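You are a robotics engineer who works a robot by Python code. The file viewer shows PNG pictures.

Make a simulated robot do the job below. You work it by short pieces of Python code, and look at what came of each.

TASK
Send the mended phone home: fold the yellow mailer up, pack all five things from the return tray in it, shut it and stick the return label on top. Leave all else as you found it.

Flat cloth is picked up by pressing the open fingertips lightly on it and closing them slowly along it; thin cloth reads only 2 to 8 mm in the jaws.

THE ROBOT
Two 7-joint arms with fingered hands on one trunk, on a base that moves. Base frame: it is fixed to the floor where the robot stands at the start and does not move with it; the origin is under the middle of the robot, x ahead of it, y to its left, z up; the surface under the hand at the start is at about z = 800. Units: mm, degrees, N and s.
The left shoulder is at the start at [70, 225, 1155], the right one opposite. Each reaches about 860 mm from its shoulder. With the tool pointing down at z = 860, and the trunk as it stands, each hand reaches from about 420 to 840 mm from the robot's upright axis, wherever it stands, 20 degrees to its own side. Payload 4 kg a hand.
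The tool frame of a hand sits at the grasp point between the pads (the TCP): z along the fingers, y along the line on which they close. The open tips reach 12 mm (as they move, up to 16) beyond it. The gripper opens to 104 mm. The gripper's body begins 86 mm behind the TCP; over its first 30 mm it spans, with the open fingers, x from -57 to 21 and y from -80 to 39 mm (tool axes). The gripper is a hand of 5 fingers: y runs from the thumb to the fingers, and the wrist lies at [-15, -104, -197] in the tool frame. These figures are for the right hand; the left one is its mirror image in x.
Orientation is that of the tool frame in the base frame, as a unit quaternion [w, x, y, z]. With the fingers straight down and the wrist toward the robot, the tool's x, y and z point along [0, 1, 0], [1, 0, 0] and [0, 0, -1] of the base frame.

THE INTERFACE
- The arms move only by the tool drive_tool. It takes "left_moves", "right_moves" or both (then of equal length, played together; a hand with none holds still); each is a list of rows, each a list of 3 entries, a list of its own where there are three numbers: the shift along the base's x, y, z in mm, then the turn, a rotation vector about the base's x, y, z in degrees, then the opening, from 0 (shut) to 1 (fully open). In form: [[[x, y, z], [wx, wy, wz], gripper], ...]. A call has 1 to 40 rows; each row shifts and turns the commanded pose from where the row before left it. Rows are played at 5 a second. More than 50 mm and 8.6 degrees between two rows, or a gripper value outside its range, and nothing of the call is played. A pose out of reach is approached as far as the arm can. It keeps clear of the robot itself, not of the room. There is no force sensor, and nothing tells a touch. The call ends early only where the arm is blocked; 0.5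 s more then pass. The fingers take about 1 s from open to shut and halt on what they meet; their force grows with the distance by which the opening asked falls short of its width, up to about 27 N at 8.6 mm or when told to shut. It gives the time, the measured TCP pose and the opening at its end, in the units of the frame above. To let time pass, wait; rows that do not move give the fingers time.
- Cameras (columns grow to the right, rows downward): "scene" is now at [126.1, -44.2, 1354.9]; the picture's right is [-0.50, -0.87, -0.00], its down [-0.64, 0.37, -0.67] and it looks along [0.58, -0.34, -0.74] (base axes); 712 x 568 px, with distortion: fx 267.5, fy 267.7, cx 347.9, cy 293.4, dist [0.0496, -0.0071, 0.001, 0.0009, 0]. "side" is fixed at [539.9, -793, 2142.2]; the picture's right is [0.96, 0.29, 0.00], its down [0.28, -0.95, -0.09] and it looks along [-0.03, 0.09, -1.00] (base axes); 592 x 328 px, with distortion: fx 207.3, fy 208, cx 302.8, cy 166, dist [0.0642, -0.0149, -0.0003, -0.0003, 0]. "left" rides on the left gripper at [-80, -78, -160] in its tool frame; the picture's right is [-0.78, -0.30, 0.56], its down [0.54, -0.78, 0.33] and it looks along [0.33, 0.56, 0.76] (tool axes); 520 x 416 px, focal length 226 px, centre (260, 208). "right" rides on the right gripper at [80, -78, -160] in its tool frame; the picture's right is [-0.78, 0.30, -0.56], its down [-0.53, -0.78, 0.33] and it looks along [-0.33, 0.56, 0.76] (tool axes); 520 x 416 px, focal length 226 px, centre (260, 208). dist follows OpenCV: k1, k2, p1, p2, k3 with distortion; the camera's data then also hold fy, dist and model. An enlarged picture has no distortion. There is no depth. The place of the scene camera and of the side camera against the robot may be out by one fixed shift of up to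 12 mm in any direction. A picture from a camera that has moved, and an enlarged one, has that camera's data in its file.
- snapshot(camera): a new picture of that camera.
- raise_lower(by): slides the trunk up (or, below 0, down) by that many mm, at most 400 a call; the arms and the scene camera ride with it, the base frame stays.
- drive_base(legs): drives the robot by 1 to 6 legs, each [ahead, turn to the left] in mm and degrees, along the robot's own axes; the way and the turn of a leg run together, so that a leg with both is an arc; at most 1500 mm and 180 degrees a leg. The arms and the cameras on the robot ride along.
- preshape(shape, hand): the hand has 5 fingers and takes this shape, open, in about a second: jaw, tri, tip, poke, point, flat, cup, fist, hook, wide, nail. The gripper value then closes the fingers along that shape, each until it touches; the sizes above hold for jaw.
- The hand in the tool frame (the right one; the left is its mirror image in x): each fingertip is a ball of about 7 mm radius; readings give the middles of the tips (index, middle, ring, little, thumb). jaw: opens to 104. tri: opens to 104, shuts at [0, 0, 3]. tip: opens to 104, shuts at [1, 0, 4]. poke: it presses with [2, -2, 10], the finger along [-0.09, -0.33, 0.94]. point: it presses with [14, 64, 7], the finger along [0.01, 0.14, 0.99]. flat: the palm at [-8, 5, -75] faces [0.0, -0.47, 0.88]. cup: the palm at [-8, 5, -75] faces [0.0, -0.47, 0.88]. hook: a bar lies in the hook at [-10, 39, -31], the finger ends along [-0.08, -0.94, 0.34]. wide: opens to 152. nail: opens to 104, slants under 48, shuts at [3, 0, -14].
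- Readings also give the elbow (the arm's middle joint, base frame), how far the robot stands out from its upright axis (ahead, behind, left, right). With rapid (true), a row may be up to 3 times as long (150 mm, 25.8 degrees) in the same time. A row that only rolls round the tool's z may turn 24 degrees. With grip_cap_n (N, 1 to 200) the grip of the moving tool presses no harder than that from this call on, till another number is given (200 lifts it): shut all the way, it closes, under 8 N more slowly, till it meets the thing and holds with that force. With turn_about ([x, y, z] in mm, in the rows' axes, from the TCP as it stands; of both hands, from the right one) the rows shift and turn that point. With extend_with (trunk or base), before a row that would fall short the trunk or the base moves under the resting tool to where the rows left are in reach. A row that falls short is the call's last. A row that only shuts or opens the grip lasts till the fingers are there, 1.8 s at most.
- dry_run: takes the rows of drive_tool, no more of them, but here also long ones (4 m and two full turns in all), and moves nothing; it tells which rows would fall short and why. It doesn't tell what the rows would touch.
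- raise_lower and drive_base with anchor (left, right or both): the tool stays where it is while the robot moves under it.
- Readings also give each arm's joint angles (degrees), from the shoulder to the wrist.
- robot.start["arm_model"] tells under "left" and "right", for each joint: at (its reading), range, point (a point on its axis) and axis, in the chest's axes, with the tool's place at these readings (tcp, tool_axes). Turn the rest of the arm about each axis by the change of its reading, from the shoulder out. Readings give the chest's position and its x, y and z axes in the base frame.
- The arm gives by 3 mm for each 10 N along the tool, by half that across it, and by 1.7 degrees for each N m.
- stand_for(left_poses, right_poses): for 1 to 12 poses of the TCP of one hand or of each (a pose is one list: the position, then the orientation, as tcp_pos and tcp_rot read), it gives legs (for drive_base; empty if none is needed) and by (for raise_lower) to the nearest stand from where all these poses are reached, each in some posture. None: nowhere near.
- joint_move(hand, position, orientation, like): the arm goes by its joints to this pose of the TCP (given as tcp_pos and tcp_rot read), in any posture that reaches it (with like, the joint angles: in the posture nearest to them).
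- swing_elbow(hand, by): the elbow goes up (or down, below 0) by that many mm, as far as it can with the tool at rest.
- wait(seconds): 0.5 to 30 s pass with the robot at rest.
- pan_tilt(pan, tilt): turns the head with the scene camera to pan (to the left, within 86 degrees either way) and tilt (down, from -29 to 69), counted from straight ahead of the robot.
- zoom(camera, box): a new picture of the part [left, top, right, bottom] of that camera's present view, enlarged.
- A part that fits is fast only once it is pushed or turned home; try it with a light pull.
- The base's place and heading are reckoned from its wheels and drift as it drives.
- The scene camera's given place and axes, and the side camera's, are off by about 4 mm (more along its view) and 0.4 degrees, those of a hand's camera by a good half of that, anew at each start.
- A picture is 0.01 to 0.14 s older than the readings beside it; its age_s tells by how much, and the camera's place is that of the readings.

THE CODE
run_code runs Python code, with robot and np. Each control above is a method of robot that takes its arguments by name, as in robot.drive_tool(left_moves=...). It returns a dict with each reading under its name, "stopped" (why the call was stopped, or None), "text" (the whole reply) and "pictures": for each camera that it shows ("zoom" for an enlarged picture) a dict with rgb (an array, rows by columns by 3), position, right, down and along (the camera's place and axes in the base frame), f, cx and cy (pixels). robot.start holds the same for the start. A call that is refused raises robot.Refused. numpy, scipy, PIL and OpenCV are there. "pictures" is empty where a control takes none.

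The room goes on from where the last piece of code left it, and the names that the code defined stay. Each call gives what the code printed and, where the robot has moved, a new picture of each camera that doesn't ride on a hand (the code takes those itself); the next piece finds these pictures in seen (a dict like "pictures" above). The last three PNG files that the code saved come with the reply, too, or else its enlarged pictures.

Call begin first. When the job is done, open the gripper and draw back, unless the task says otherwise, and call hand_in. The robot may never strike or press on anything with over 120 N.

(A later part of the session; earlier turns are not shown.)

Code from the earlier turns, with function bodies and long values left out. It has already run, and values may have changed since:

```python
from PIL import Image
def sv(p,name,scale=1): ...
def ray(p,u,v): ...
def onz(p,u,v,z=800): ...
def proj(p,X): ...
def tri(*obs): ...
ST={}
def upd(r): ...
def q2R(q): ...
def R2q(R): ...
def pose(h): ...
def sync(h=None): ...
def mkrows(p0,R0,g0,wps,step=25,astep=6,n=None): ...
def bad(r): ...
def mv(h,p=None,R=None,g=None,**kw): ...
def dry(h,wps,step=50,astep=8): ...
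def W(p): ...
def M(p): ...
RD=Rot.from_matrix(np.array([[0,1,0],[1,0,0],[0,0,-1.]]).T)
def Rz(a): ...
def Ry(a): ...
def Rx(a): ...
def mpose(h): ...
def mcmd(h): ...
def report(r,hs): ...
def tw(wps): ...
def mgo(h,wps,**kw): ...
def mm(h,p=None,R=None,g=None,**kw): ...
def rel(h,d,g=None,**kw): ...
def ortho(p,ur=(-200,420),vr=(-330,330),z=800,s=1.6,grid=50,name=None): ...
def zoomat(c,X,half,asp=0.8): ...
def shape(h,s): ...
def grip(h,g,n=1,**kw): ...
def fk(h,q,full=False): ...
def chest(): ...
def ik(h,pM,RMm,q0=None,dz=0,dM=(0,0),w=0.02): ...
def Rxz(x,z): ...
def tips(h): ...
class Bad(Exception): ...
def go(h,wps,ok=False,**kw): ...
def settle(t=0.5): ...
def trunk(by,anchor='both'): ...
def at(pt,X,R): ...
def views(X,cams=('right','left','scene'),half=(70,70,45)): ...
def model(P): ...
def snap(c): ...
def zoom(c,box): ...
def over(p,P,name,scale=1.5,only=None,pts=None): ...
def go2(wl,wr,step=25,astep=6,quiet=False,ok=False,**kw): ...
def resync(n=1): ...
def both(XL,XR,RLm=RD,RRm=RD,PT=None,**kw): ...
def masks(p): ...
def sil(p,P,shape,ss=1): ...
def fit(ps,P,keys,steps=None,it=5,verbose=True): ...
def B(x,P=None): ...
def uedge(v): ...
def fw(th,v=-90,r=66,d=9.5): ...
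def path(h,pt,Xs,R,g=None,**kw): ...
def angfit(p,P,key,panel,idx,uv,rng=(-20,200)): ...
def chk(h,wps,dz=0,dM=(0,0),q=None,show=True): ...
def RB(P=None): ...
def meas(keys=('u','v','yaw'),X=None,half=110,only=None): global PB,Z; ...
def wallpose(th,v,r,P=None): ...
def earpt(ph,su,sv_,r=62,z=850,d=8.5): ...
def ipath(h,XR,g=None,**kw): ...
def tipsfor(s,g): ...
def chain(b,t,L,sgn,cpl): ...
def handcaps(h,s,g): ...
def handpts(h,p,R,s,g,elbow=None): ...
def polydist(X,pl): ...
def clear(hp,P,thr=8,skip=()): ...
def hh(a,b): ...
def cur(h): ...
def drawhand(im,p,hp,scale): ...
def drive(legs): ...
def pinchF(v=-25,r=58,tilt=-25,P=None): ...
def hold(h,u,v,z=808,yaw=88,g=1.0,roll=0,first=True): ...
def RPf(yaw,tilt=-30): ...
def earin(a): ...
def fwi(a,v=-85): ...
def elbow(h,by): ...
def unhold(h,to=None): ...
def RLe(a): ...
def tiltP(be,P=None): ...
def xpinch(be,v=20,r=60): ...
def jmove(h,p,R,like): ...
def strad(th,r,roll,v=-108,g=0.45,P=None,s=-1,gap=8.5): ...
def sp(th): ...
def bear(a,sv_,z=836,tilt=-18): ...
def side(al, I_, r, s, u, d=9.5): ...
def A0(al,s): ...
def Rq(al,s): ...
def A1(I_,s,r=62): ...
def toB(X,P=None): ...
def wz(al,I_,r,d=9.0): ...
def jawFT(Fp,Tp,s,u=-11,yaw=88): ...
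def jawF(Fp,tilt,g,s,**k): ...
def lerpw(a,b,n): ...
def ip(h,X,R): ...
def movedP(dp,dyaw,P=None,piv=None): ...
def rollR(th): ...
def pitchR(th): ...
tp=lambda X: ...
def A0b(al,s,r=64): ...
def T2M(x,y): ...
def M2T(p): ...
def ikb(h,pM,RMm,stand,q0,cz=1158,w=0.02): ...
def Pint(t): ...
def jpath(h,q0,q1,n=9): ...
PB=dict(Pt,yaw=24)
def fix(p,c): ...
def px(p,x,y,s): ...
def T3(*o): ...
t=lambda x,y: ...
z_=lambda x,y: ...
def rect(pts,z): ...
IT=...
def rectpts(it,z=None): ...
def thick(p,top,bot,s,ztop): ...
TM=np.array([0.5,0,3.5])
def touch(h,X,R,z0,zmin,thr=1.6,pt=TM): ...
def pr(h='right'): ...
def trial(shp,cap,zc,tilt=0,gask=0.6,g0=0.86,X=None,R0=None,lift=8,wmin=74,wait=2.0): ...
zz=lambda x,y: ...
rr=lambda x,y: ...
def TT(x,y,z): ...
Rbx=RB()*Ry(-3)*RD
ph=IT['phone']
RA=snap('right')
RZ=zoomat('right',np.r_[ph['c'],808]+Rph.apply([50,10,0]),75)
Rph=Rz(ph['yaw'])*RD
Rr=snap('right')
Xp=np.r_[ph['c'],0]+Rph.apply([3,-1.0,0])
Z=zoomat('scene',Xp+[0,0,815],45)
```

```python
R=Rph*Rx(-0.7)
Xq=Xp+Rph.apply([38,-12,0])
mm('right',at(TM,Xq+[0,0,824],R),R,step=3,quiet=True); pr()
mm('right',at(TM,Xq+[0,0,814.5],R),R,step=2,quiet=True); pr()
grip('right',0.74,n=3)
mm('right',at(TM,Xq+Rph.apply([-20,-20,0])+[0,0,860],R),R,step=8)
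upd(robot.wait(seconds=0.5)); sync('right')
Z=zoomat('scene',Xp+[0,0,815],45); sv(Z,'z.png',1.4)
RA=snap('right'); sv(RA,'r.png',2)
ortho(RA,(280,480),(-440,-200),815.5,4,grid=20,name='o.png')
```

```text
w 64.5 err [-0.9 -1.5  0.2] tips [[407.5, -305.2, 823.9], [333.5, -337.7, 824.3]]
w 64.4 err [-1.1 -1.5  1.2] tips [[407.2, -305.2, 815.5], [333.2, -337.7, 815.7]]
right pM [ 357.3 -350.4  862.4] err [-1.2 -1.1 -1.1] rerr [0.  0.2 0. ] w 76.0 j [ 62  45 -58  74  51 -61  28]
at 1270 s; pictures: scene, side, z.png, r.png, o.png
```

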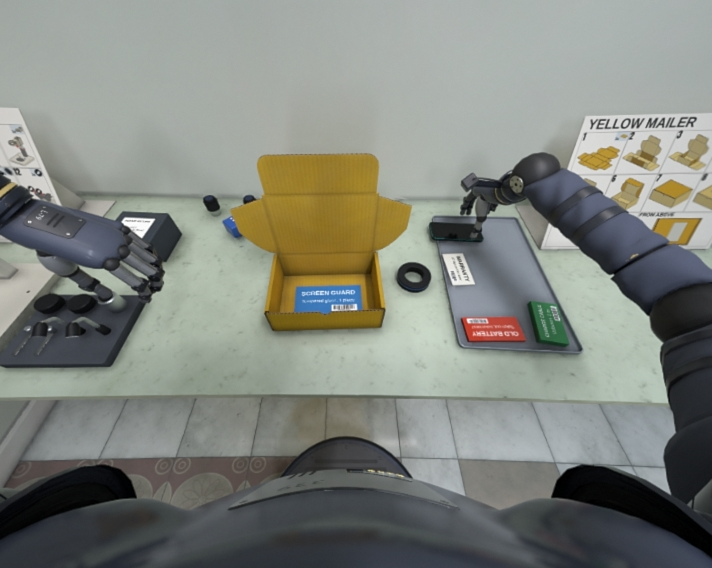

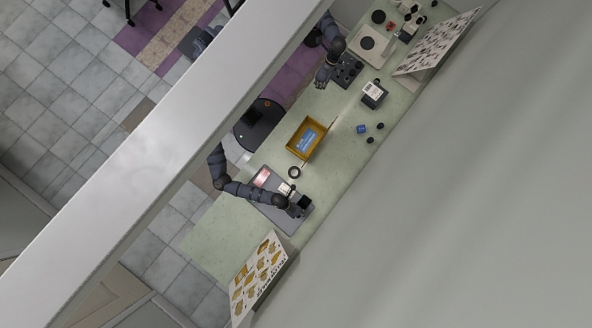

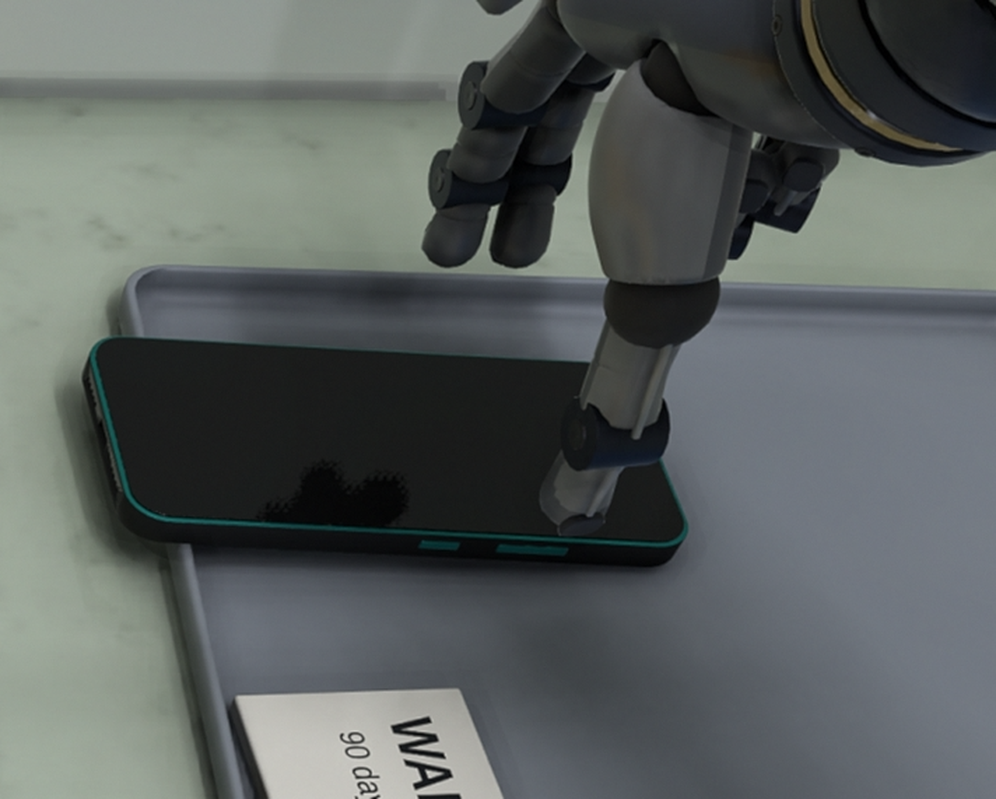

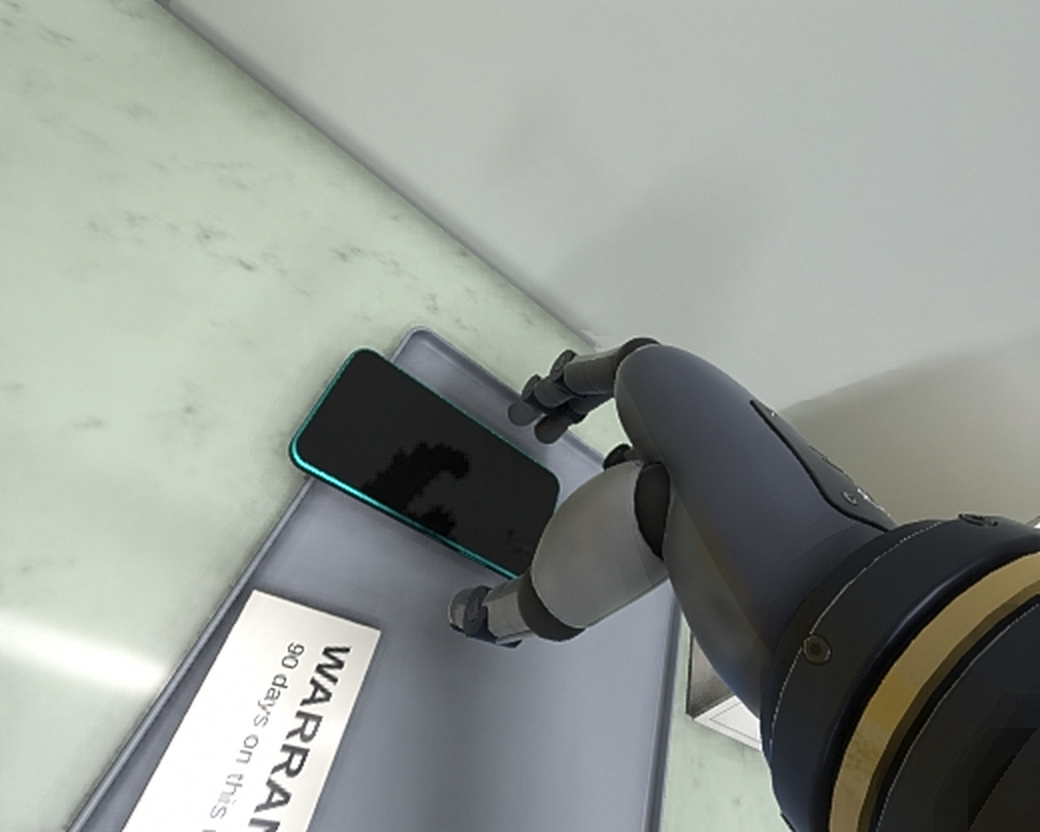

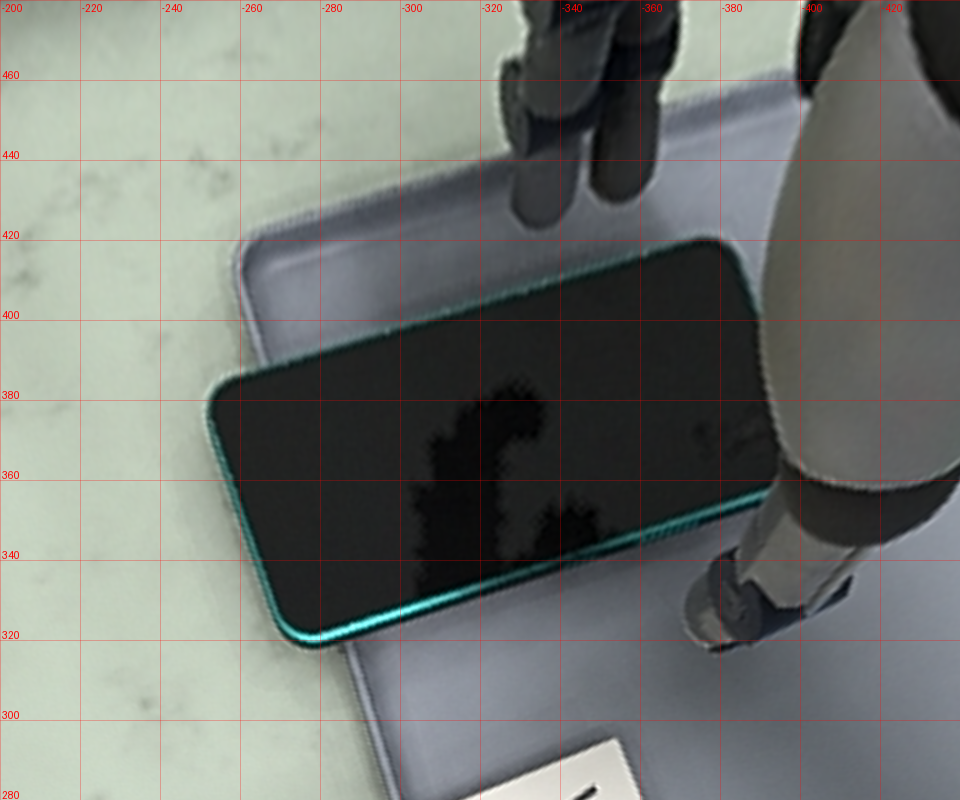

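```python
Rph=Rz(17.0)*RD
Xp=np.array([370.3,-326.0,0])
mm('right',at(TM,Xp+[0,0,850],Rph),Rph,0.74,step=15,quiet=True)
ok=trial('tri',12,809.5,-0.5,g0=0.74,X=Xp,R0=Rph*Ry(2.5),lift=18,wmin=58,gask=0.45)
r0=snap('right')
upd(robot.wait(seconds=6)); pr()
r1=snap('right')
Image.fromarray(np.hstack([r0['rgb'],r1['rgb']]).astype('uint8')).save('r.png')
Z=zoomat('scene',Xp+[0,0,815],45); sv(Z,'z.png',1.4)
```

```text
-- tri 12 809.5 -0.5
w 75.8 err [-0.6 -0.2  2.5] tips [[411.2, -306.5, 811.8], [325.4, -341.5, 812.2]]
w 65.0 err [-0.8 -0.1  2.9] tips [[405.2, -307.7, 812.9], [330.0, -338.9, 812.3]]
w 64.9 err [-1.9  1.  -0.4] tips [[404.2, -306.7, 827.4], [328.9, -337.7, 827.3]]
w 65.0 err [-1.9  0.8 -0.4] tips [[404.2, -306.8, 827.4], [328.8, -337.8, 827.3]]
at 1287 s; pictures: scene, side, r.png, z.png
```

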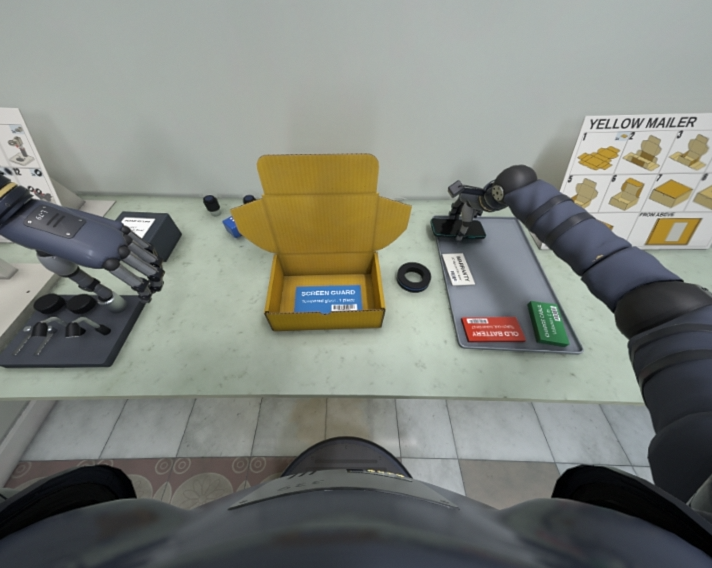

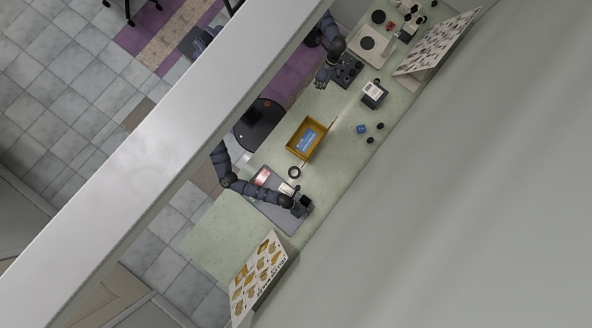

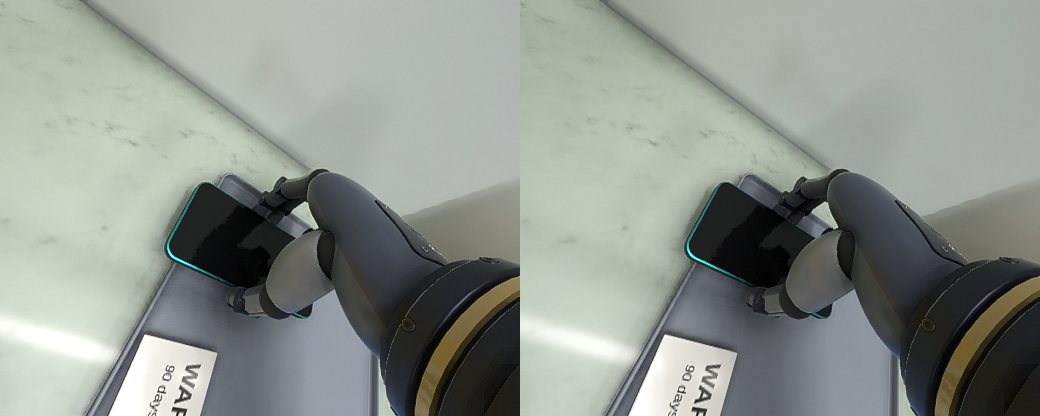

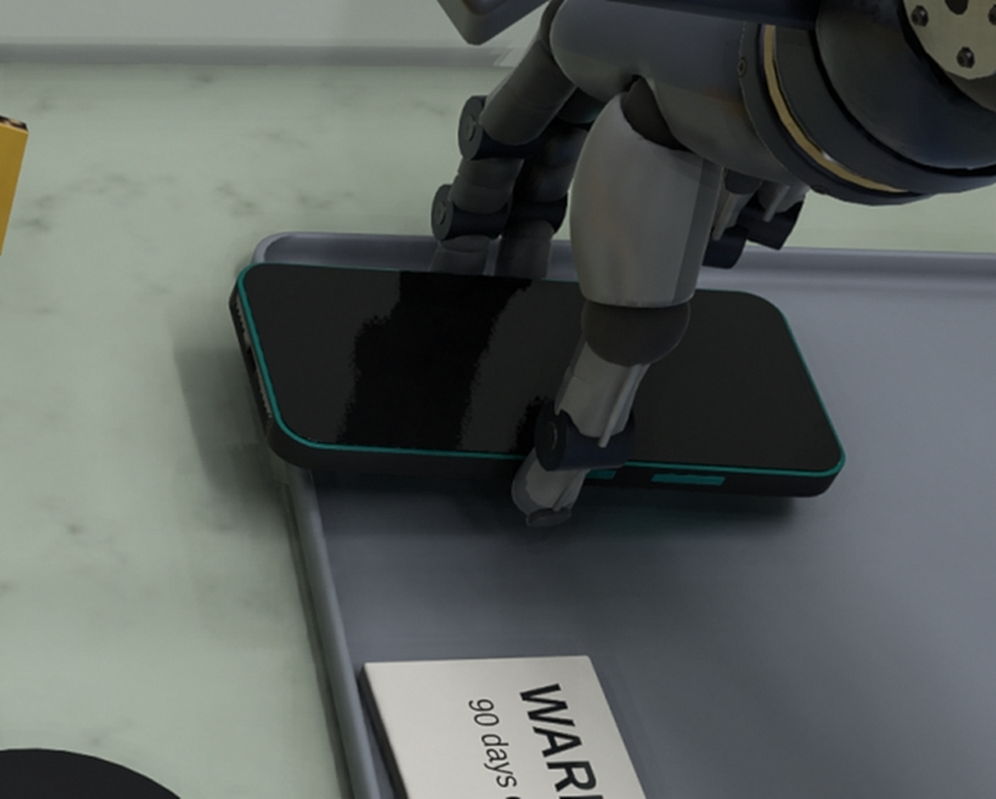

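```python
Lv=Ry(-1.5)
way=[(TT(200,-430,850),Rph*Lv,0.45),(TT(30,-420,870),Rz(20)*RD*Lv,0.45),(TT(0,-350,908),Rbx*Lv,0.45),(TT(0,-200,908),Rbx*Lv,0.45),(B([-3,0,908]),Rbx*Lv,0.45)]
dry('right',tw(way))
mgo('right',way[:2],step=10,astep=3); pr()
assert ST['right_width']>60
mgo('right',way[2:],step=10,astep=3); pr()
Rr=snap('right'); over(Rr,PB,'r.png',1.7,only=['F','base','B','L'])
Z=zoomat('scene',B([0,0,860]),100); over(Z,PB,'z.png',1.3,only=['F','base','B','L'])
```

```text
every row is in reach
right fingertips at the last pose, as now bent (base frame): [[522.0, -506.0, 907.0], [517.0, -523.0, 907.0], [468.0, -521.0, 974.0], [462.0, -532.0, 979.0], [443.0, -489.0, 904.0]]
right pM [ 160.9 -387.4  870.4] err [-1.5  1.1  0.4] rerr [ 0.   0.2 -0.2] w 65.5 j [ 47  70 -57 123  44 -68  54]
w 65.5 err [-1.5  1.1  0.4] tips [[195.6, -367.0, 866.3], [121.8, -401.6, 867.4]]
right pM [ 32.7 -68.2 908.6] err [-2.8  0.4  0.6] rerr [-0.1 -0.1  0.2] w 65.3 j [  65   11  -75  112   28 -106   79]
w 65.3 err [-2.8  0.4  0.6] tips [[66.8, -46.5, 906.7], [-5.7, -83.5, 903.3]]
at 1300 s; pictures: scene, side, r.png, z.png
```

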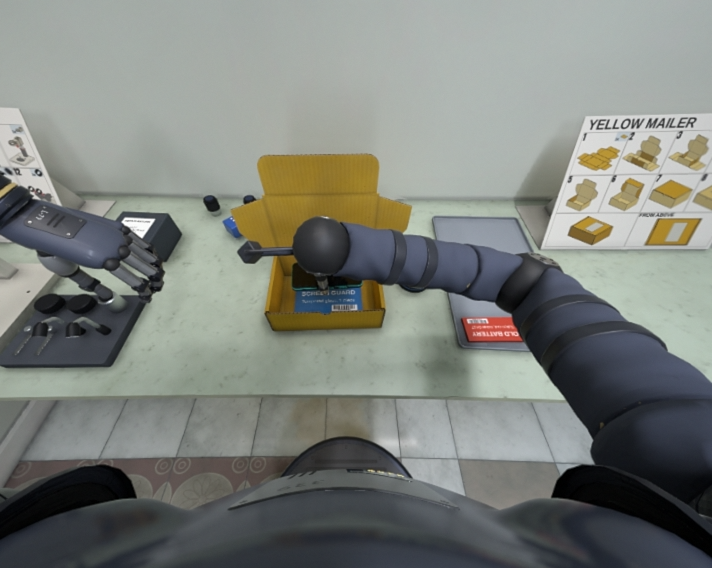

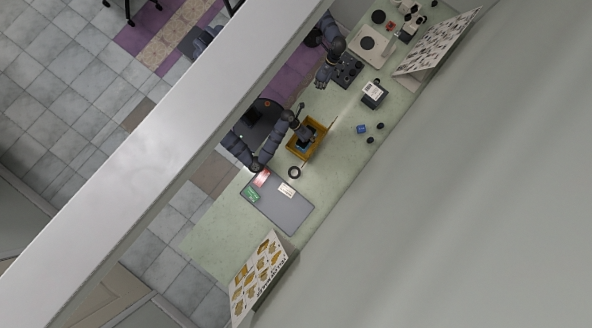

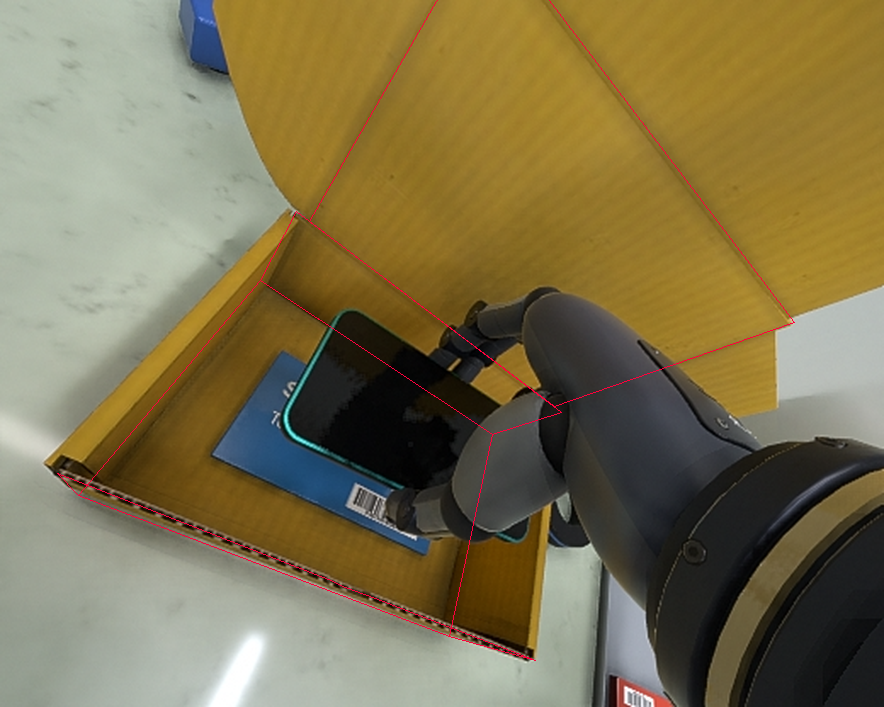

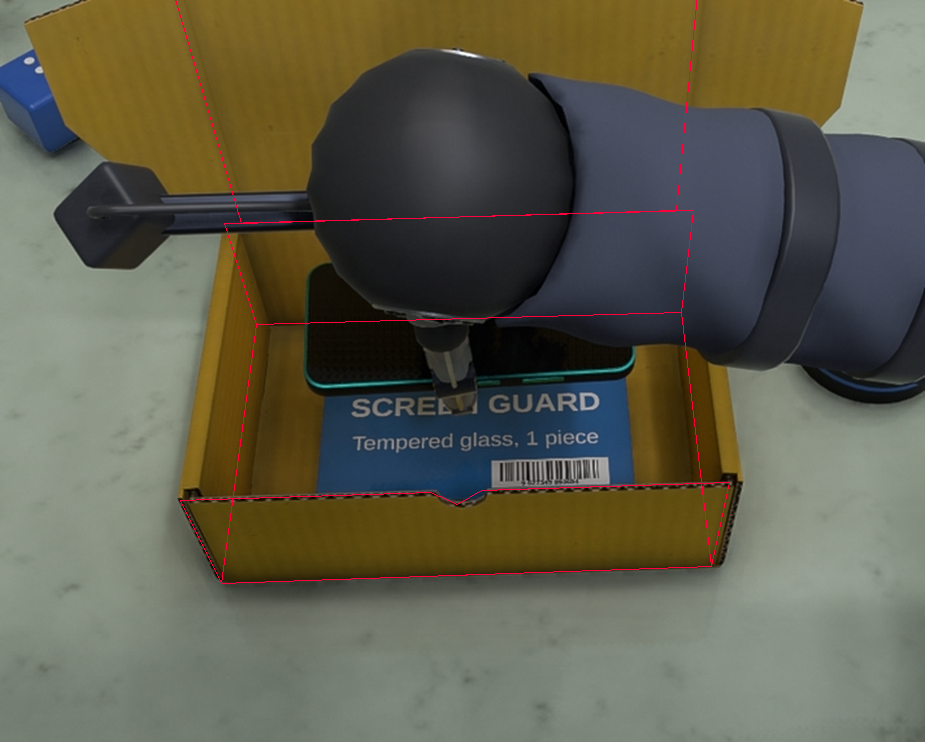

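```python
Rp=RB()*RD*Lv
mgo('right',[(B([0,0,860]),Rp,0.45),(B([0,0,828]),Rp,0.45)],step=8,astep=2,quiet=True)
mm('right',B([0,0,818]),Rp,step=2.5,quiet=True); pr()
grip('right',0.76,n=3)
mm('right',B([-3,0,905]),Rbx,step=15,quiet=True)
mgo('right',[(TT(0,-200,908),Rbx,0.76),(TT(-5,-350,908),Rz(30)*Ry(-3)*RD,0.76),(TT(70,-450,880),Rz(75)*RD,0.76)],step=25,astep=6)
upd(robot.wait(seconds=0.5)); sync('right')
Z=zoomat('scene',B([0,0,860]),100); over(Z,PB,'z.png',1.3,only=['F','base','B','L'])
RA=snap('right'); sv(RA,'r2.png',2)
ortho(RA,(140,340),(-440,-270),807,4.5,grid=20,name='o.png')
```

```text
w 65.4 err [-2.7  0.4  2.6] tips [[69.6, -45.5, 816.8], [-3.0, -82.4, 817.3]]
right pM [ 207.4 -404.3  880.3] err [-2.5 -0.1  0.3] rerr [-0.   0.1  0.1] w 79.5 j [ 62  69 -67  94 103 -58 -40]
at 1312 s; pictures: scene, side, z.png, r2.png, o.png
```

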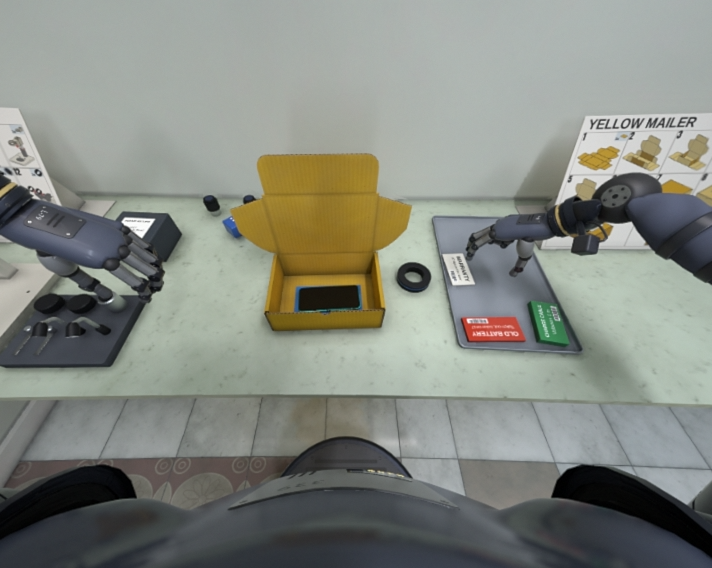

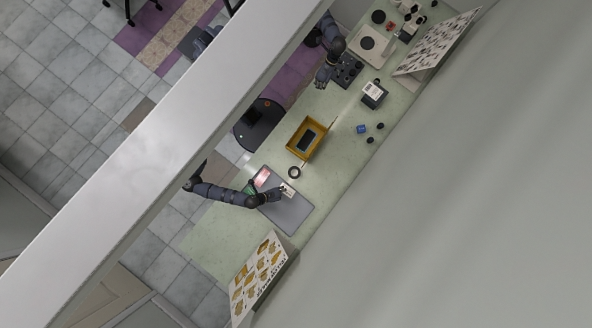

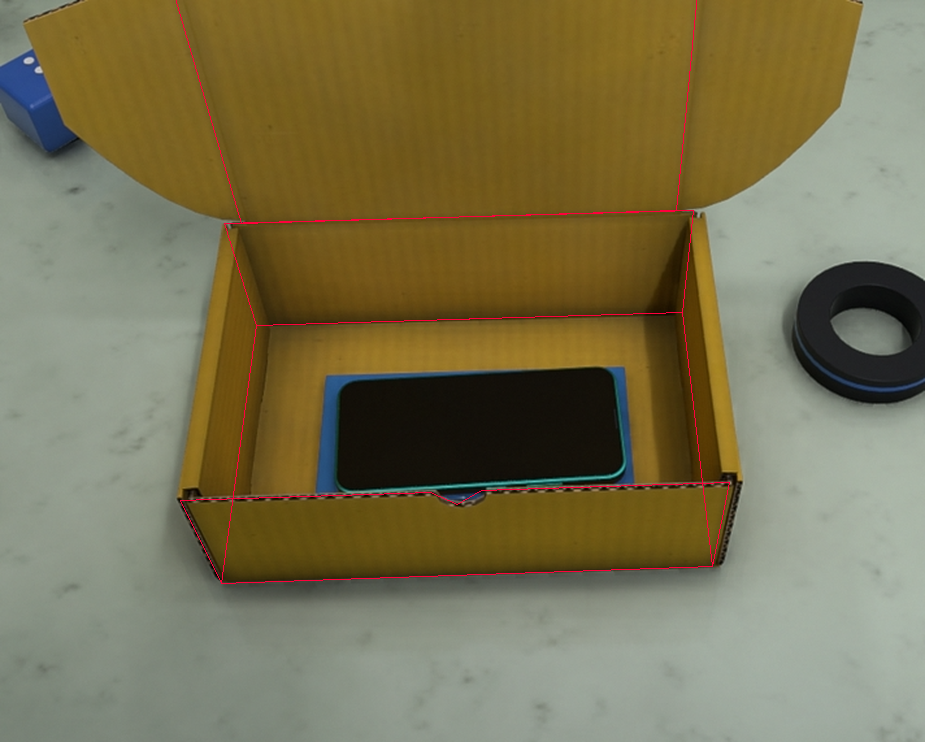

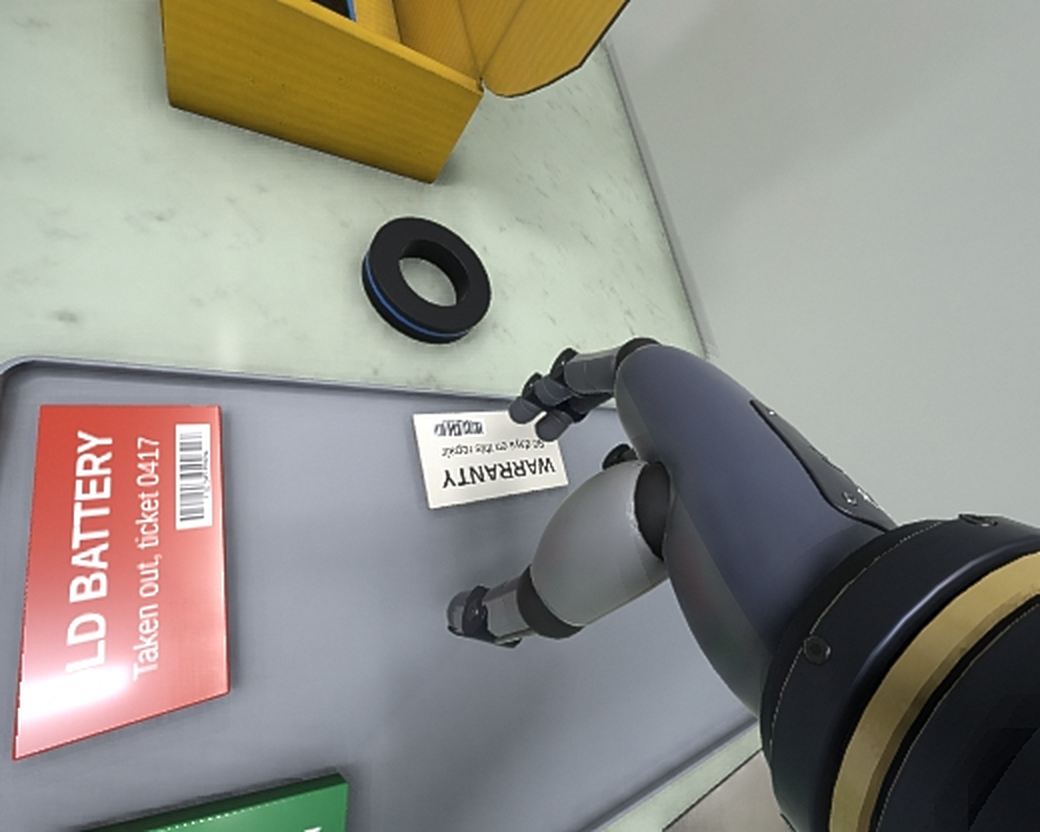

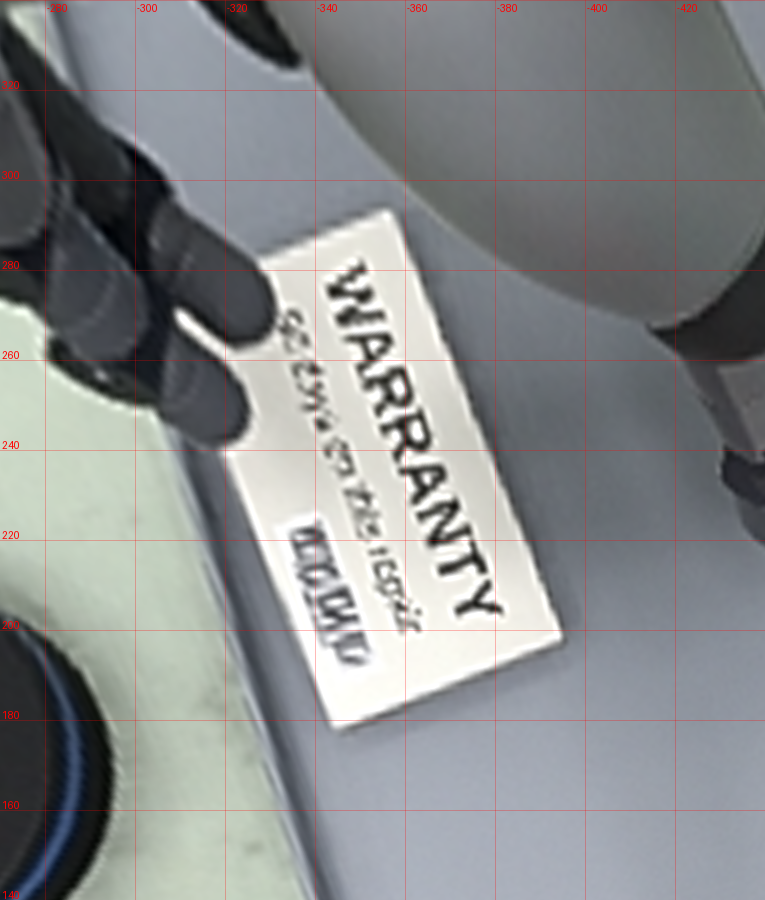

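```python
wa=IT['warr']; wa.update(c=np.array([236.0,-350.3]),yaw=21.9)
Rw=Rz(wa['yaw'])*RD; Xw=np.r_[wa['c'],0]+Rw.apply([3,0,0])
mm('right',Xw+[0,0,880],Rw,step=20)
shape('right','wide'); grip('right',0.78,n=3,grip_cap_n=200); upd(robot.wait(seconds=0.5)); sync('right')
ft=np.array(ST['right_fingertips']); print(ST['right_width'],ft.round(1).tolist())
mm('right',Xw+[0,0,835],Rw,step=15)
r=snap('right'); tp_=tips('right').copy(); tp_[:,2]=803
over(r,None,'r.png',2,pts=np.r_[rectpts(wa),tp_])
```

```text
right pM [ 236.5 -346.6  878.8] err [ 1.6  1.  -1.2] rerr [ 0.   0.1 -0. ] w 79.5 j [ 66  61 -72 106  52 -63  47]
120.2 [[5.7, 65.8, -0.8], [-10.9, 66.7, -0.3], [-26.9, 67.6, -3.7], [-43.0, 63.7, -24.2], [0.5, -66.8, -2.5]]
right pM [ 234.8 -346.9  836.1] err [-0.   0.6  1.1] rerr [-0.5  0.  -0.3] w 120.2 j [ 61  59 -73 104  47 -59  49]
at 1319 s; pictures: scene, side, r.png
```

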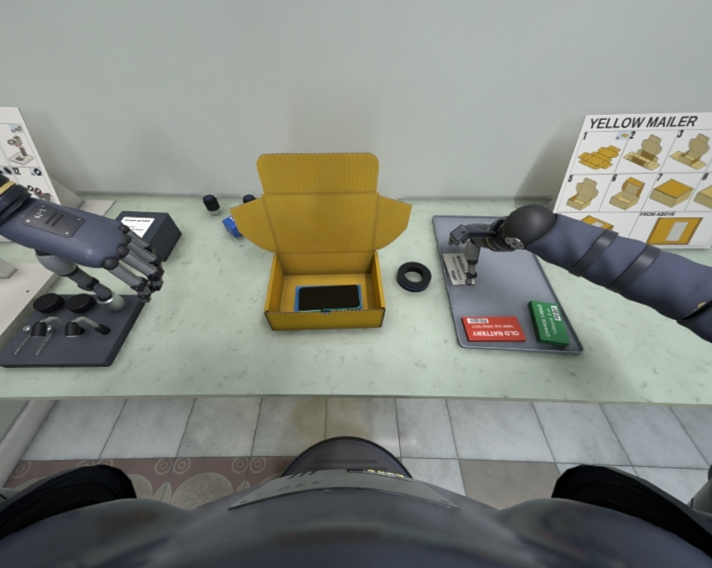

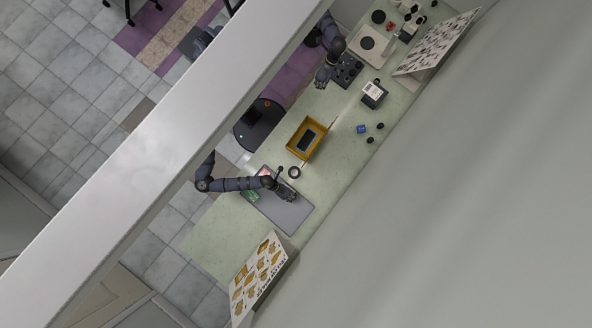

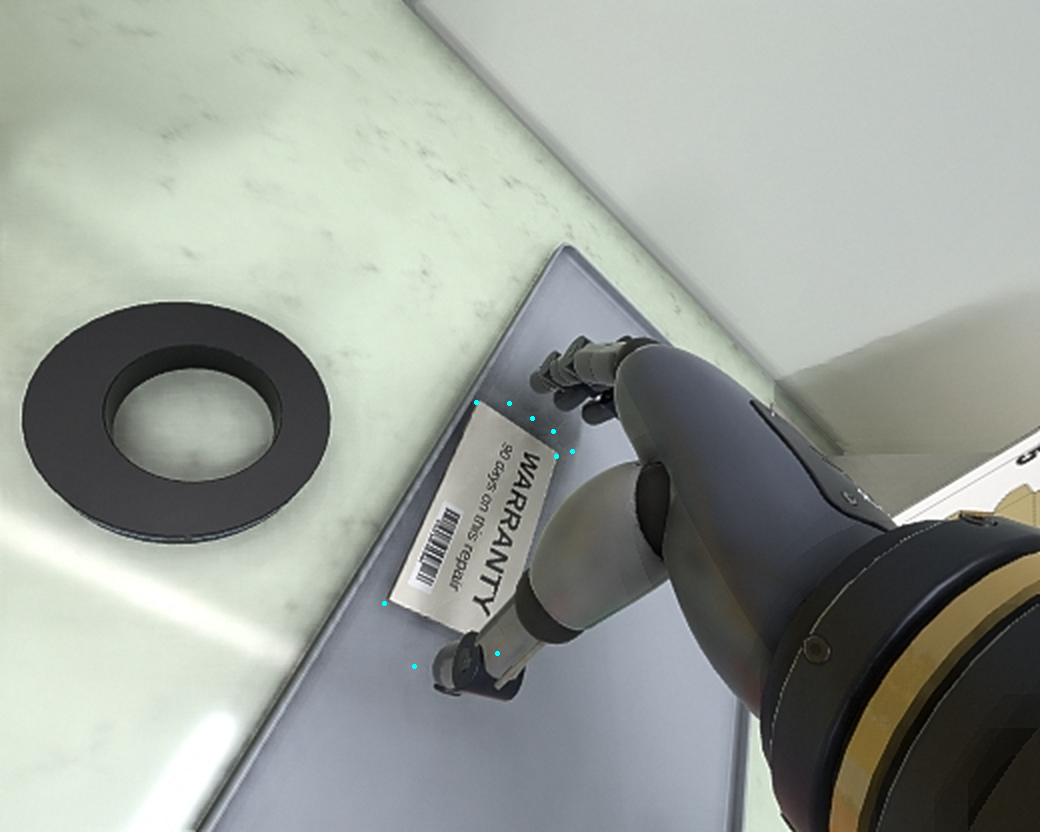

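```python
Xw=Xw+Rw.apply([0,1.5,0]); R=Rw*Rx(-0.7)
grip('right',0.72,n=3); upd(robot.wait(seconds=0.5)); print(ST['right_width'],np.array(ST['right_fingertips'])[[0,1,4]].round(1).tolist())
mm('right',Xw+[0,0,818],R,step=6,quiet=True)
mm('right',Xw+[0,0,812],R,step=2,quiet=True); pr()
grip('right',0.6,n=3,grip_cap_n=2); upd(robot.wait(seconds=2)); pr()
Xw2=Xw+Rw.apply([-75,0,0])
mm('right',Xw2+[0,0,813],R,step=4,quiet=True); pr()
r=snap('right'); sv(r,'r.png',2)
```

```text
109.7 [[6.3, 60.6, 1.5], [-11.3, 61.0, 1.9], [-0.1, -62.1, 1.3]]
w 109.6 err [-0.6  0.5  1.8] tips [[289.7, -318.3, 812.7], [178.0, -369.5, 812.1]]
w 101.3 err [-0.1  0.3  2.1] tips [[288.2, -319.8, 811.2], [183.1, -367.8, 811.5]]
w 98.4 err [ 1.8 -0.6  3.1] tips [[318.1, -390.3, 813.1], [213.0, -438.3, 813.6]]
at 1329 s; pictures: scene, side, r.png
```

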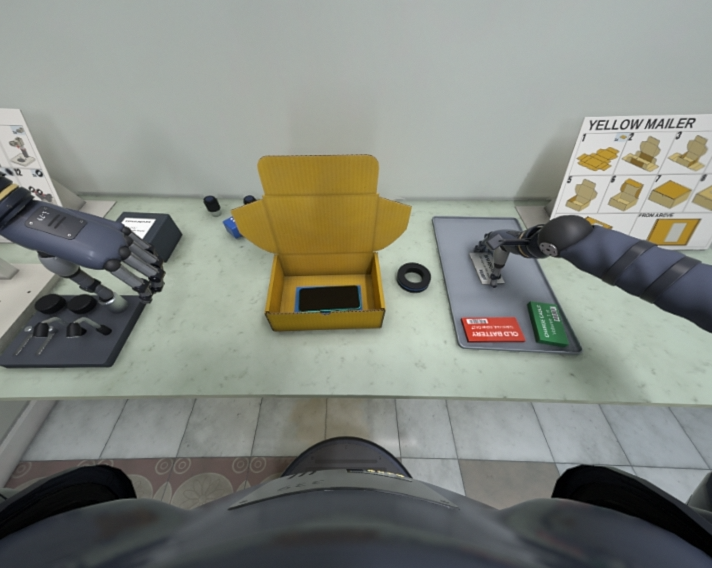

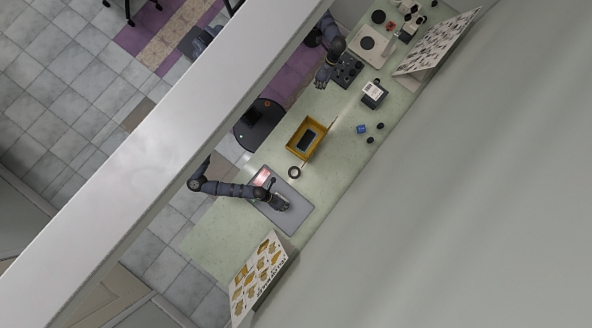

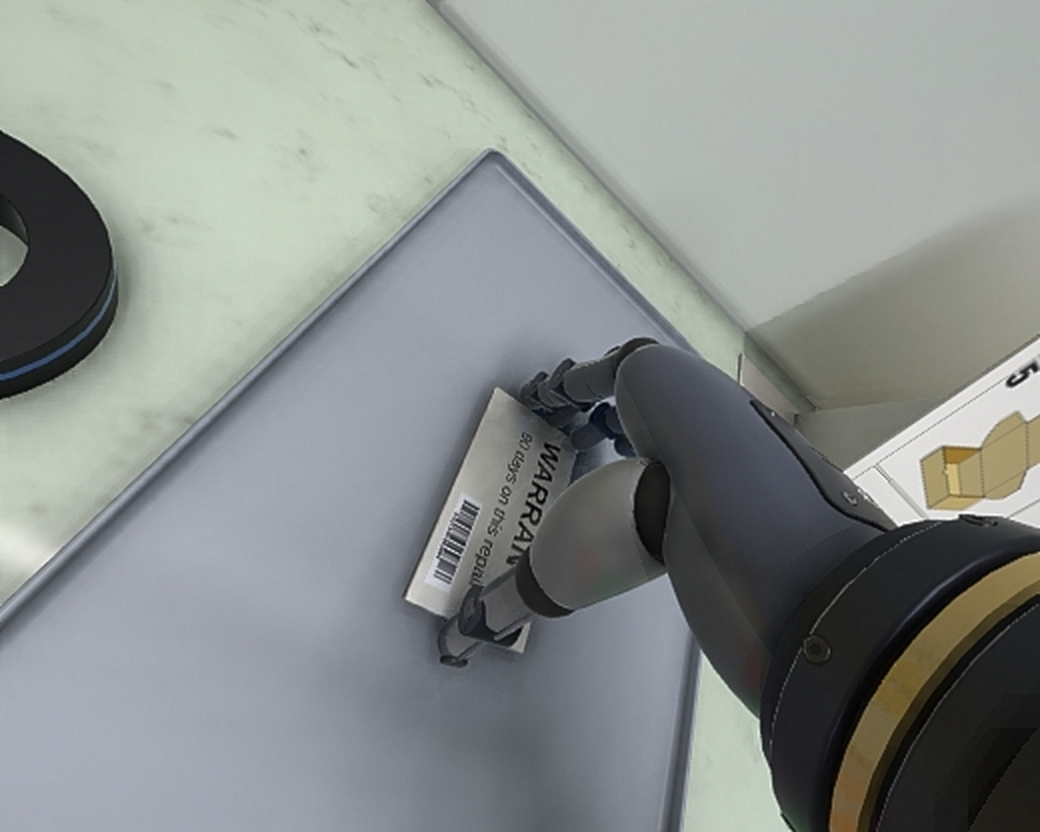

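```python
grip('right',0.76,n=3,grip_cap_n=200)
mm('right',Xw2+[0,0,870],R,step=15,quiet=True)
shape('right','nail')
Rn=Rz(wa['yaw']+90)*RD
mgo('right',[(Xw2+[-15,-15,855],Rn,0.62)],step=15,astep=7)
upd(robot.wait(seconds=0.5)); sync('right')
RA=snap('right'); sv(RA,'r.png',2)
ortho(RA,(180,350),(-500,-340),807,5,grid=20,name='o.png')
for g_ in (0.60,0.56,0.52,0.48,0.44):
    grip('right',g_,n=2); upd(robot.wait(seconds=0.5)); print(g_,ST['right_width'],np.array(ST['right_fingertips'])[[0,4]].round(1).tolist())
```

```text
right pM [ 249.9 -429.7  855.5] err [0.6 1.8 0.5] rerr [ 0.6 -0.5 -0.1] w 69.5 j [ 67  52 -66  59 113 -87 -91]
0.6 62.9 [[0.4, 38.7, -3.2], [0.1, -40.0, -3.8]]
0.56 58.0 [[-0.5, 36.2, -6.4], [-0.3, -37.2, -7.2]]
0.52 53.8 [[0.2, 34.1, -9.2], [0.1, -35.6, -10.3]]
0.48 50.0 [[1.3, 31.9, -12.7], [0.6, -33.0, -13.3]]
0.44 45.9 [[0.3, 30.4, -13.2], [-0.1, -30.8, -15.0]]
at 1344 s; pictures: scene, side, r.png, o.png
```

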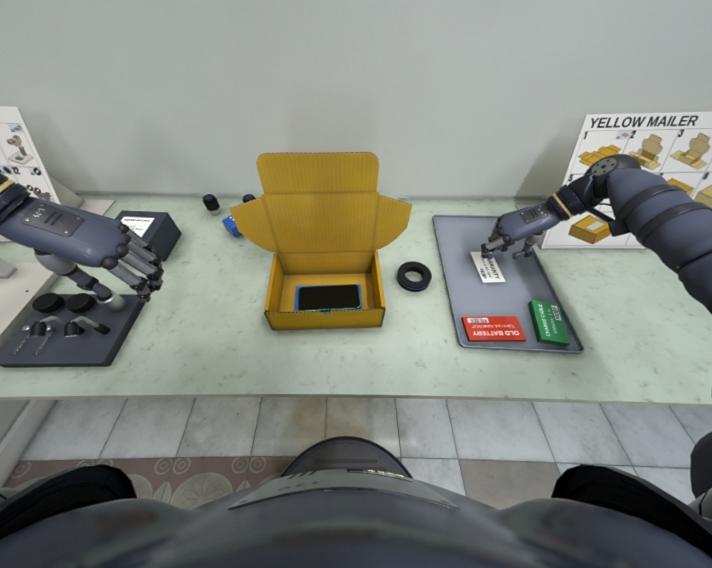

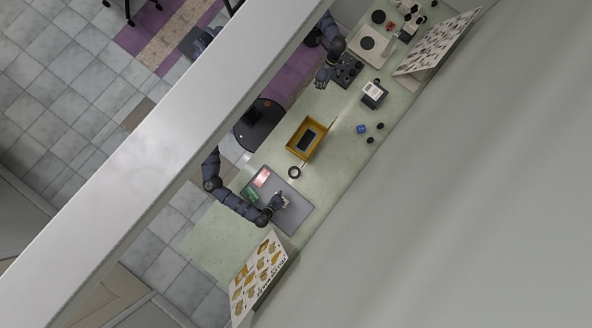

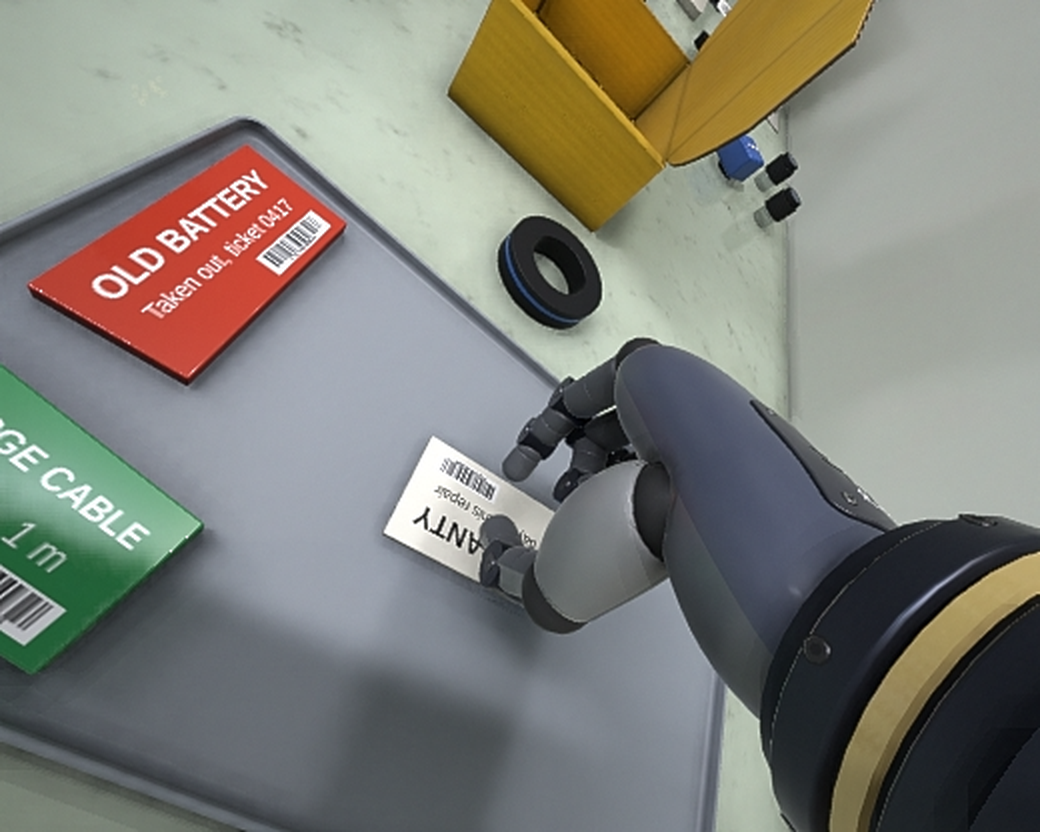

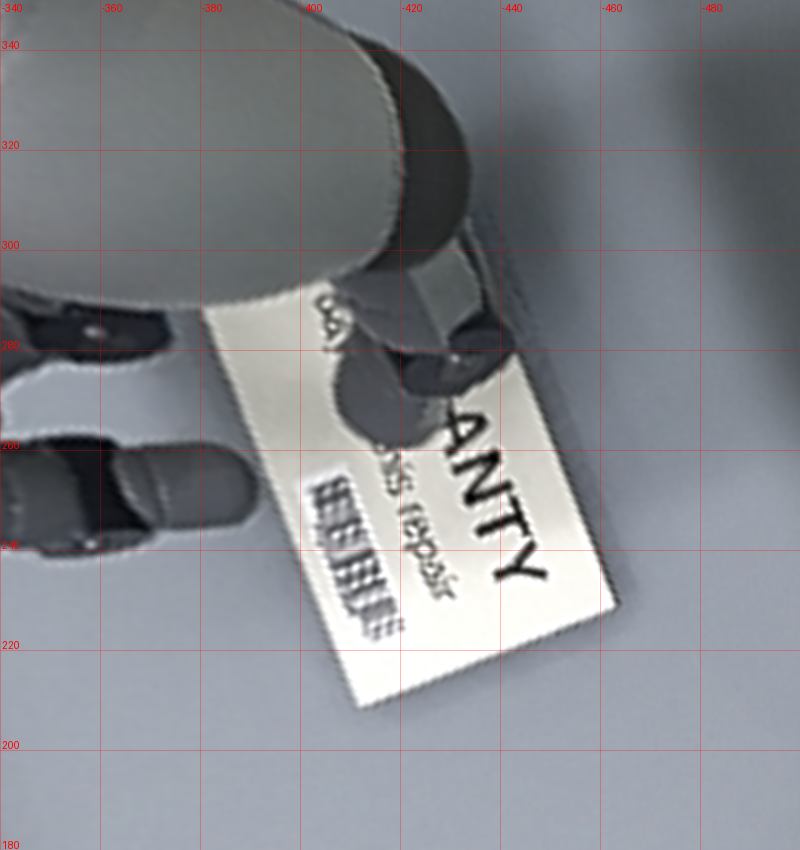

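```python
wa.update(c=np.array([266.4,-418.9]),yaw=21.4); Rn=Rz(wa['yaw']+90)*RD*Rx(-0.5)
Xn=np.r_[wa['c'],0]
def nailtry(X,R,g0=0.585,zt=809,cap=5,gask=0.0,down=3,lift=12):
    mm('right',X+[0,0,830],R,0.7,step=10,quiet=True,grip_cap_n=200); grip('right',g0,n=3); upd(robot.wait(seconds=0.5)); sync('right')
    ft=np.array(ST['right_fingertips'])[[0,4]]; pt=ft.mean(0); print('pt',pt.round(1),ST['right_width'])
    mm('right',at(pt,X+[0,0,816],R),R,step=6,quiet=True)
    mm('right',at(pt,X+[0,0,zt],R),R,step=2,quiet=True); pr()
    p=mcmd('right')[0]
    mgo('right',[(p-[0,0,down],R,gask)],step=1.0,quiet=True,grip_cap_n=cap); grip('right',gask,n=2); upd(robot.wait(seconds=1.0)); pr()
    r=zoomat('right',mpose('right')[0],55); sv(r,'r0.png',1.6)
    p=mpose('right')[0]
    mm('right',p+[0,0,lift],R,step=4,quiet=True); upd(robot.wait(seconds=0.7)); pr()
nailtry(Xn,Rn)
r=zoomat('right',mpose('right')[0],70); sv(r,'r.png',1.6)
Z=zoomat('scene',Xn+[0,0,815],35); sv(Z,'z.png',1.4)
```

```text
pt [-0.  -0.8 -5.4] 60.8
w 60.6 err [-0.2 -0.2  4.1] tips [[251.7, -382.9, 812.2], [279.6, -454.1, 813.2]]
w 51.9 err [-0.8  0.2  1.3] tips [[253.3, -389.3, 814.3], [277.1, -448.9, 813.9]]
w 52.0 err [ 0.5 -0.1  0. ] tips [[253.8, -389.5, 826.4], [277.6, -449.0, 825.9]]
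at 1354 s; pictures: scene, side, r0.png, r.png, z.png
```

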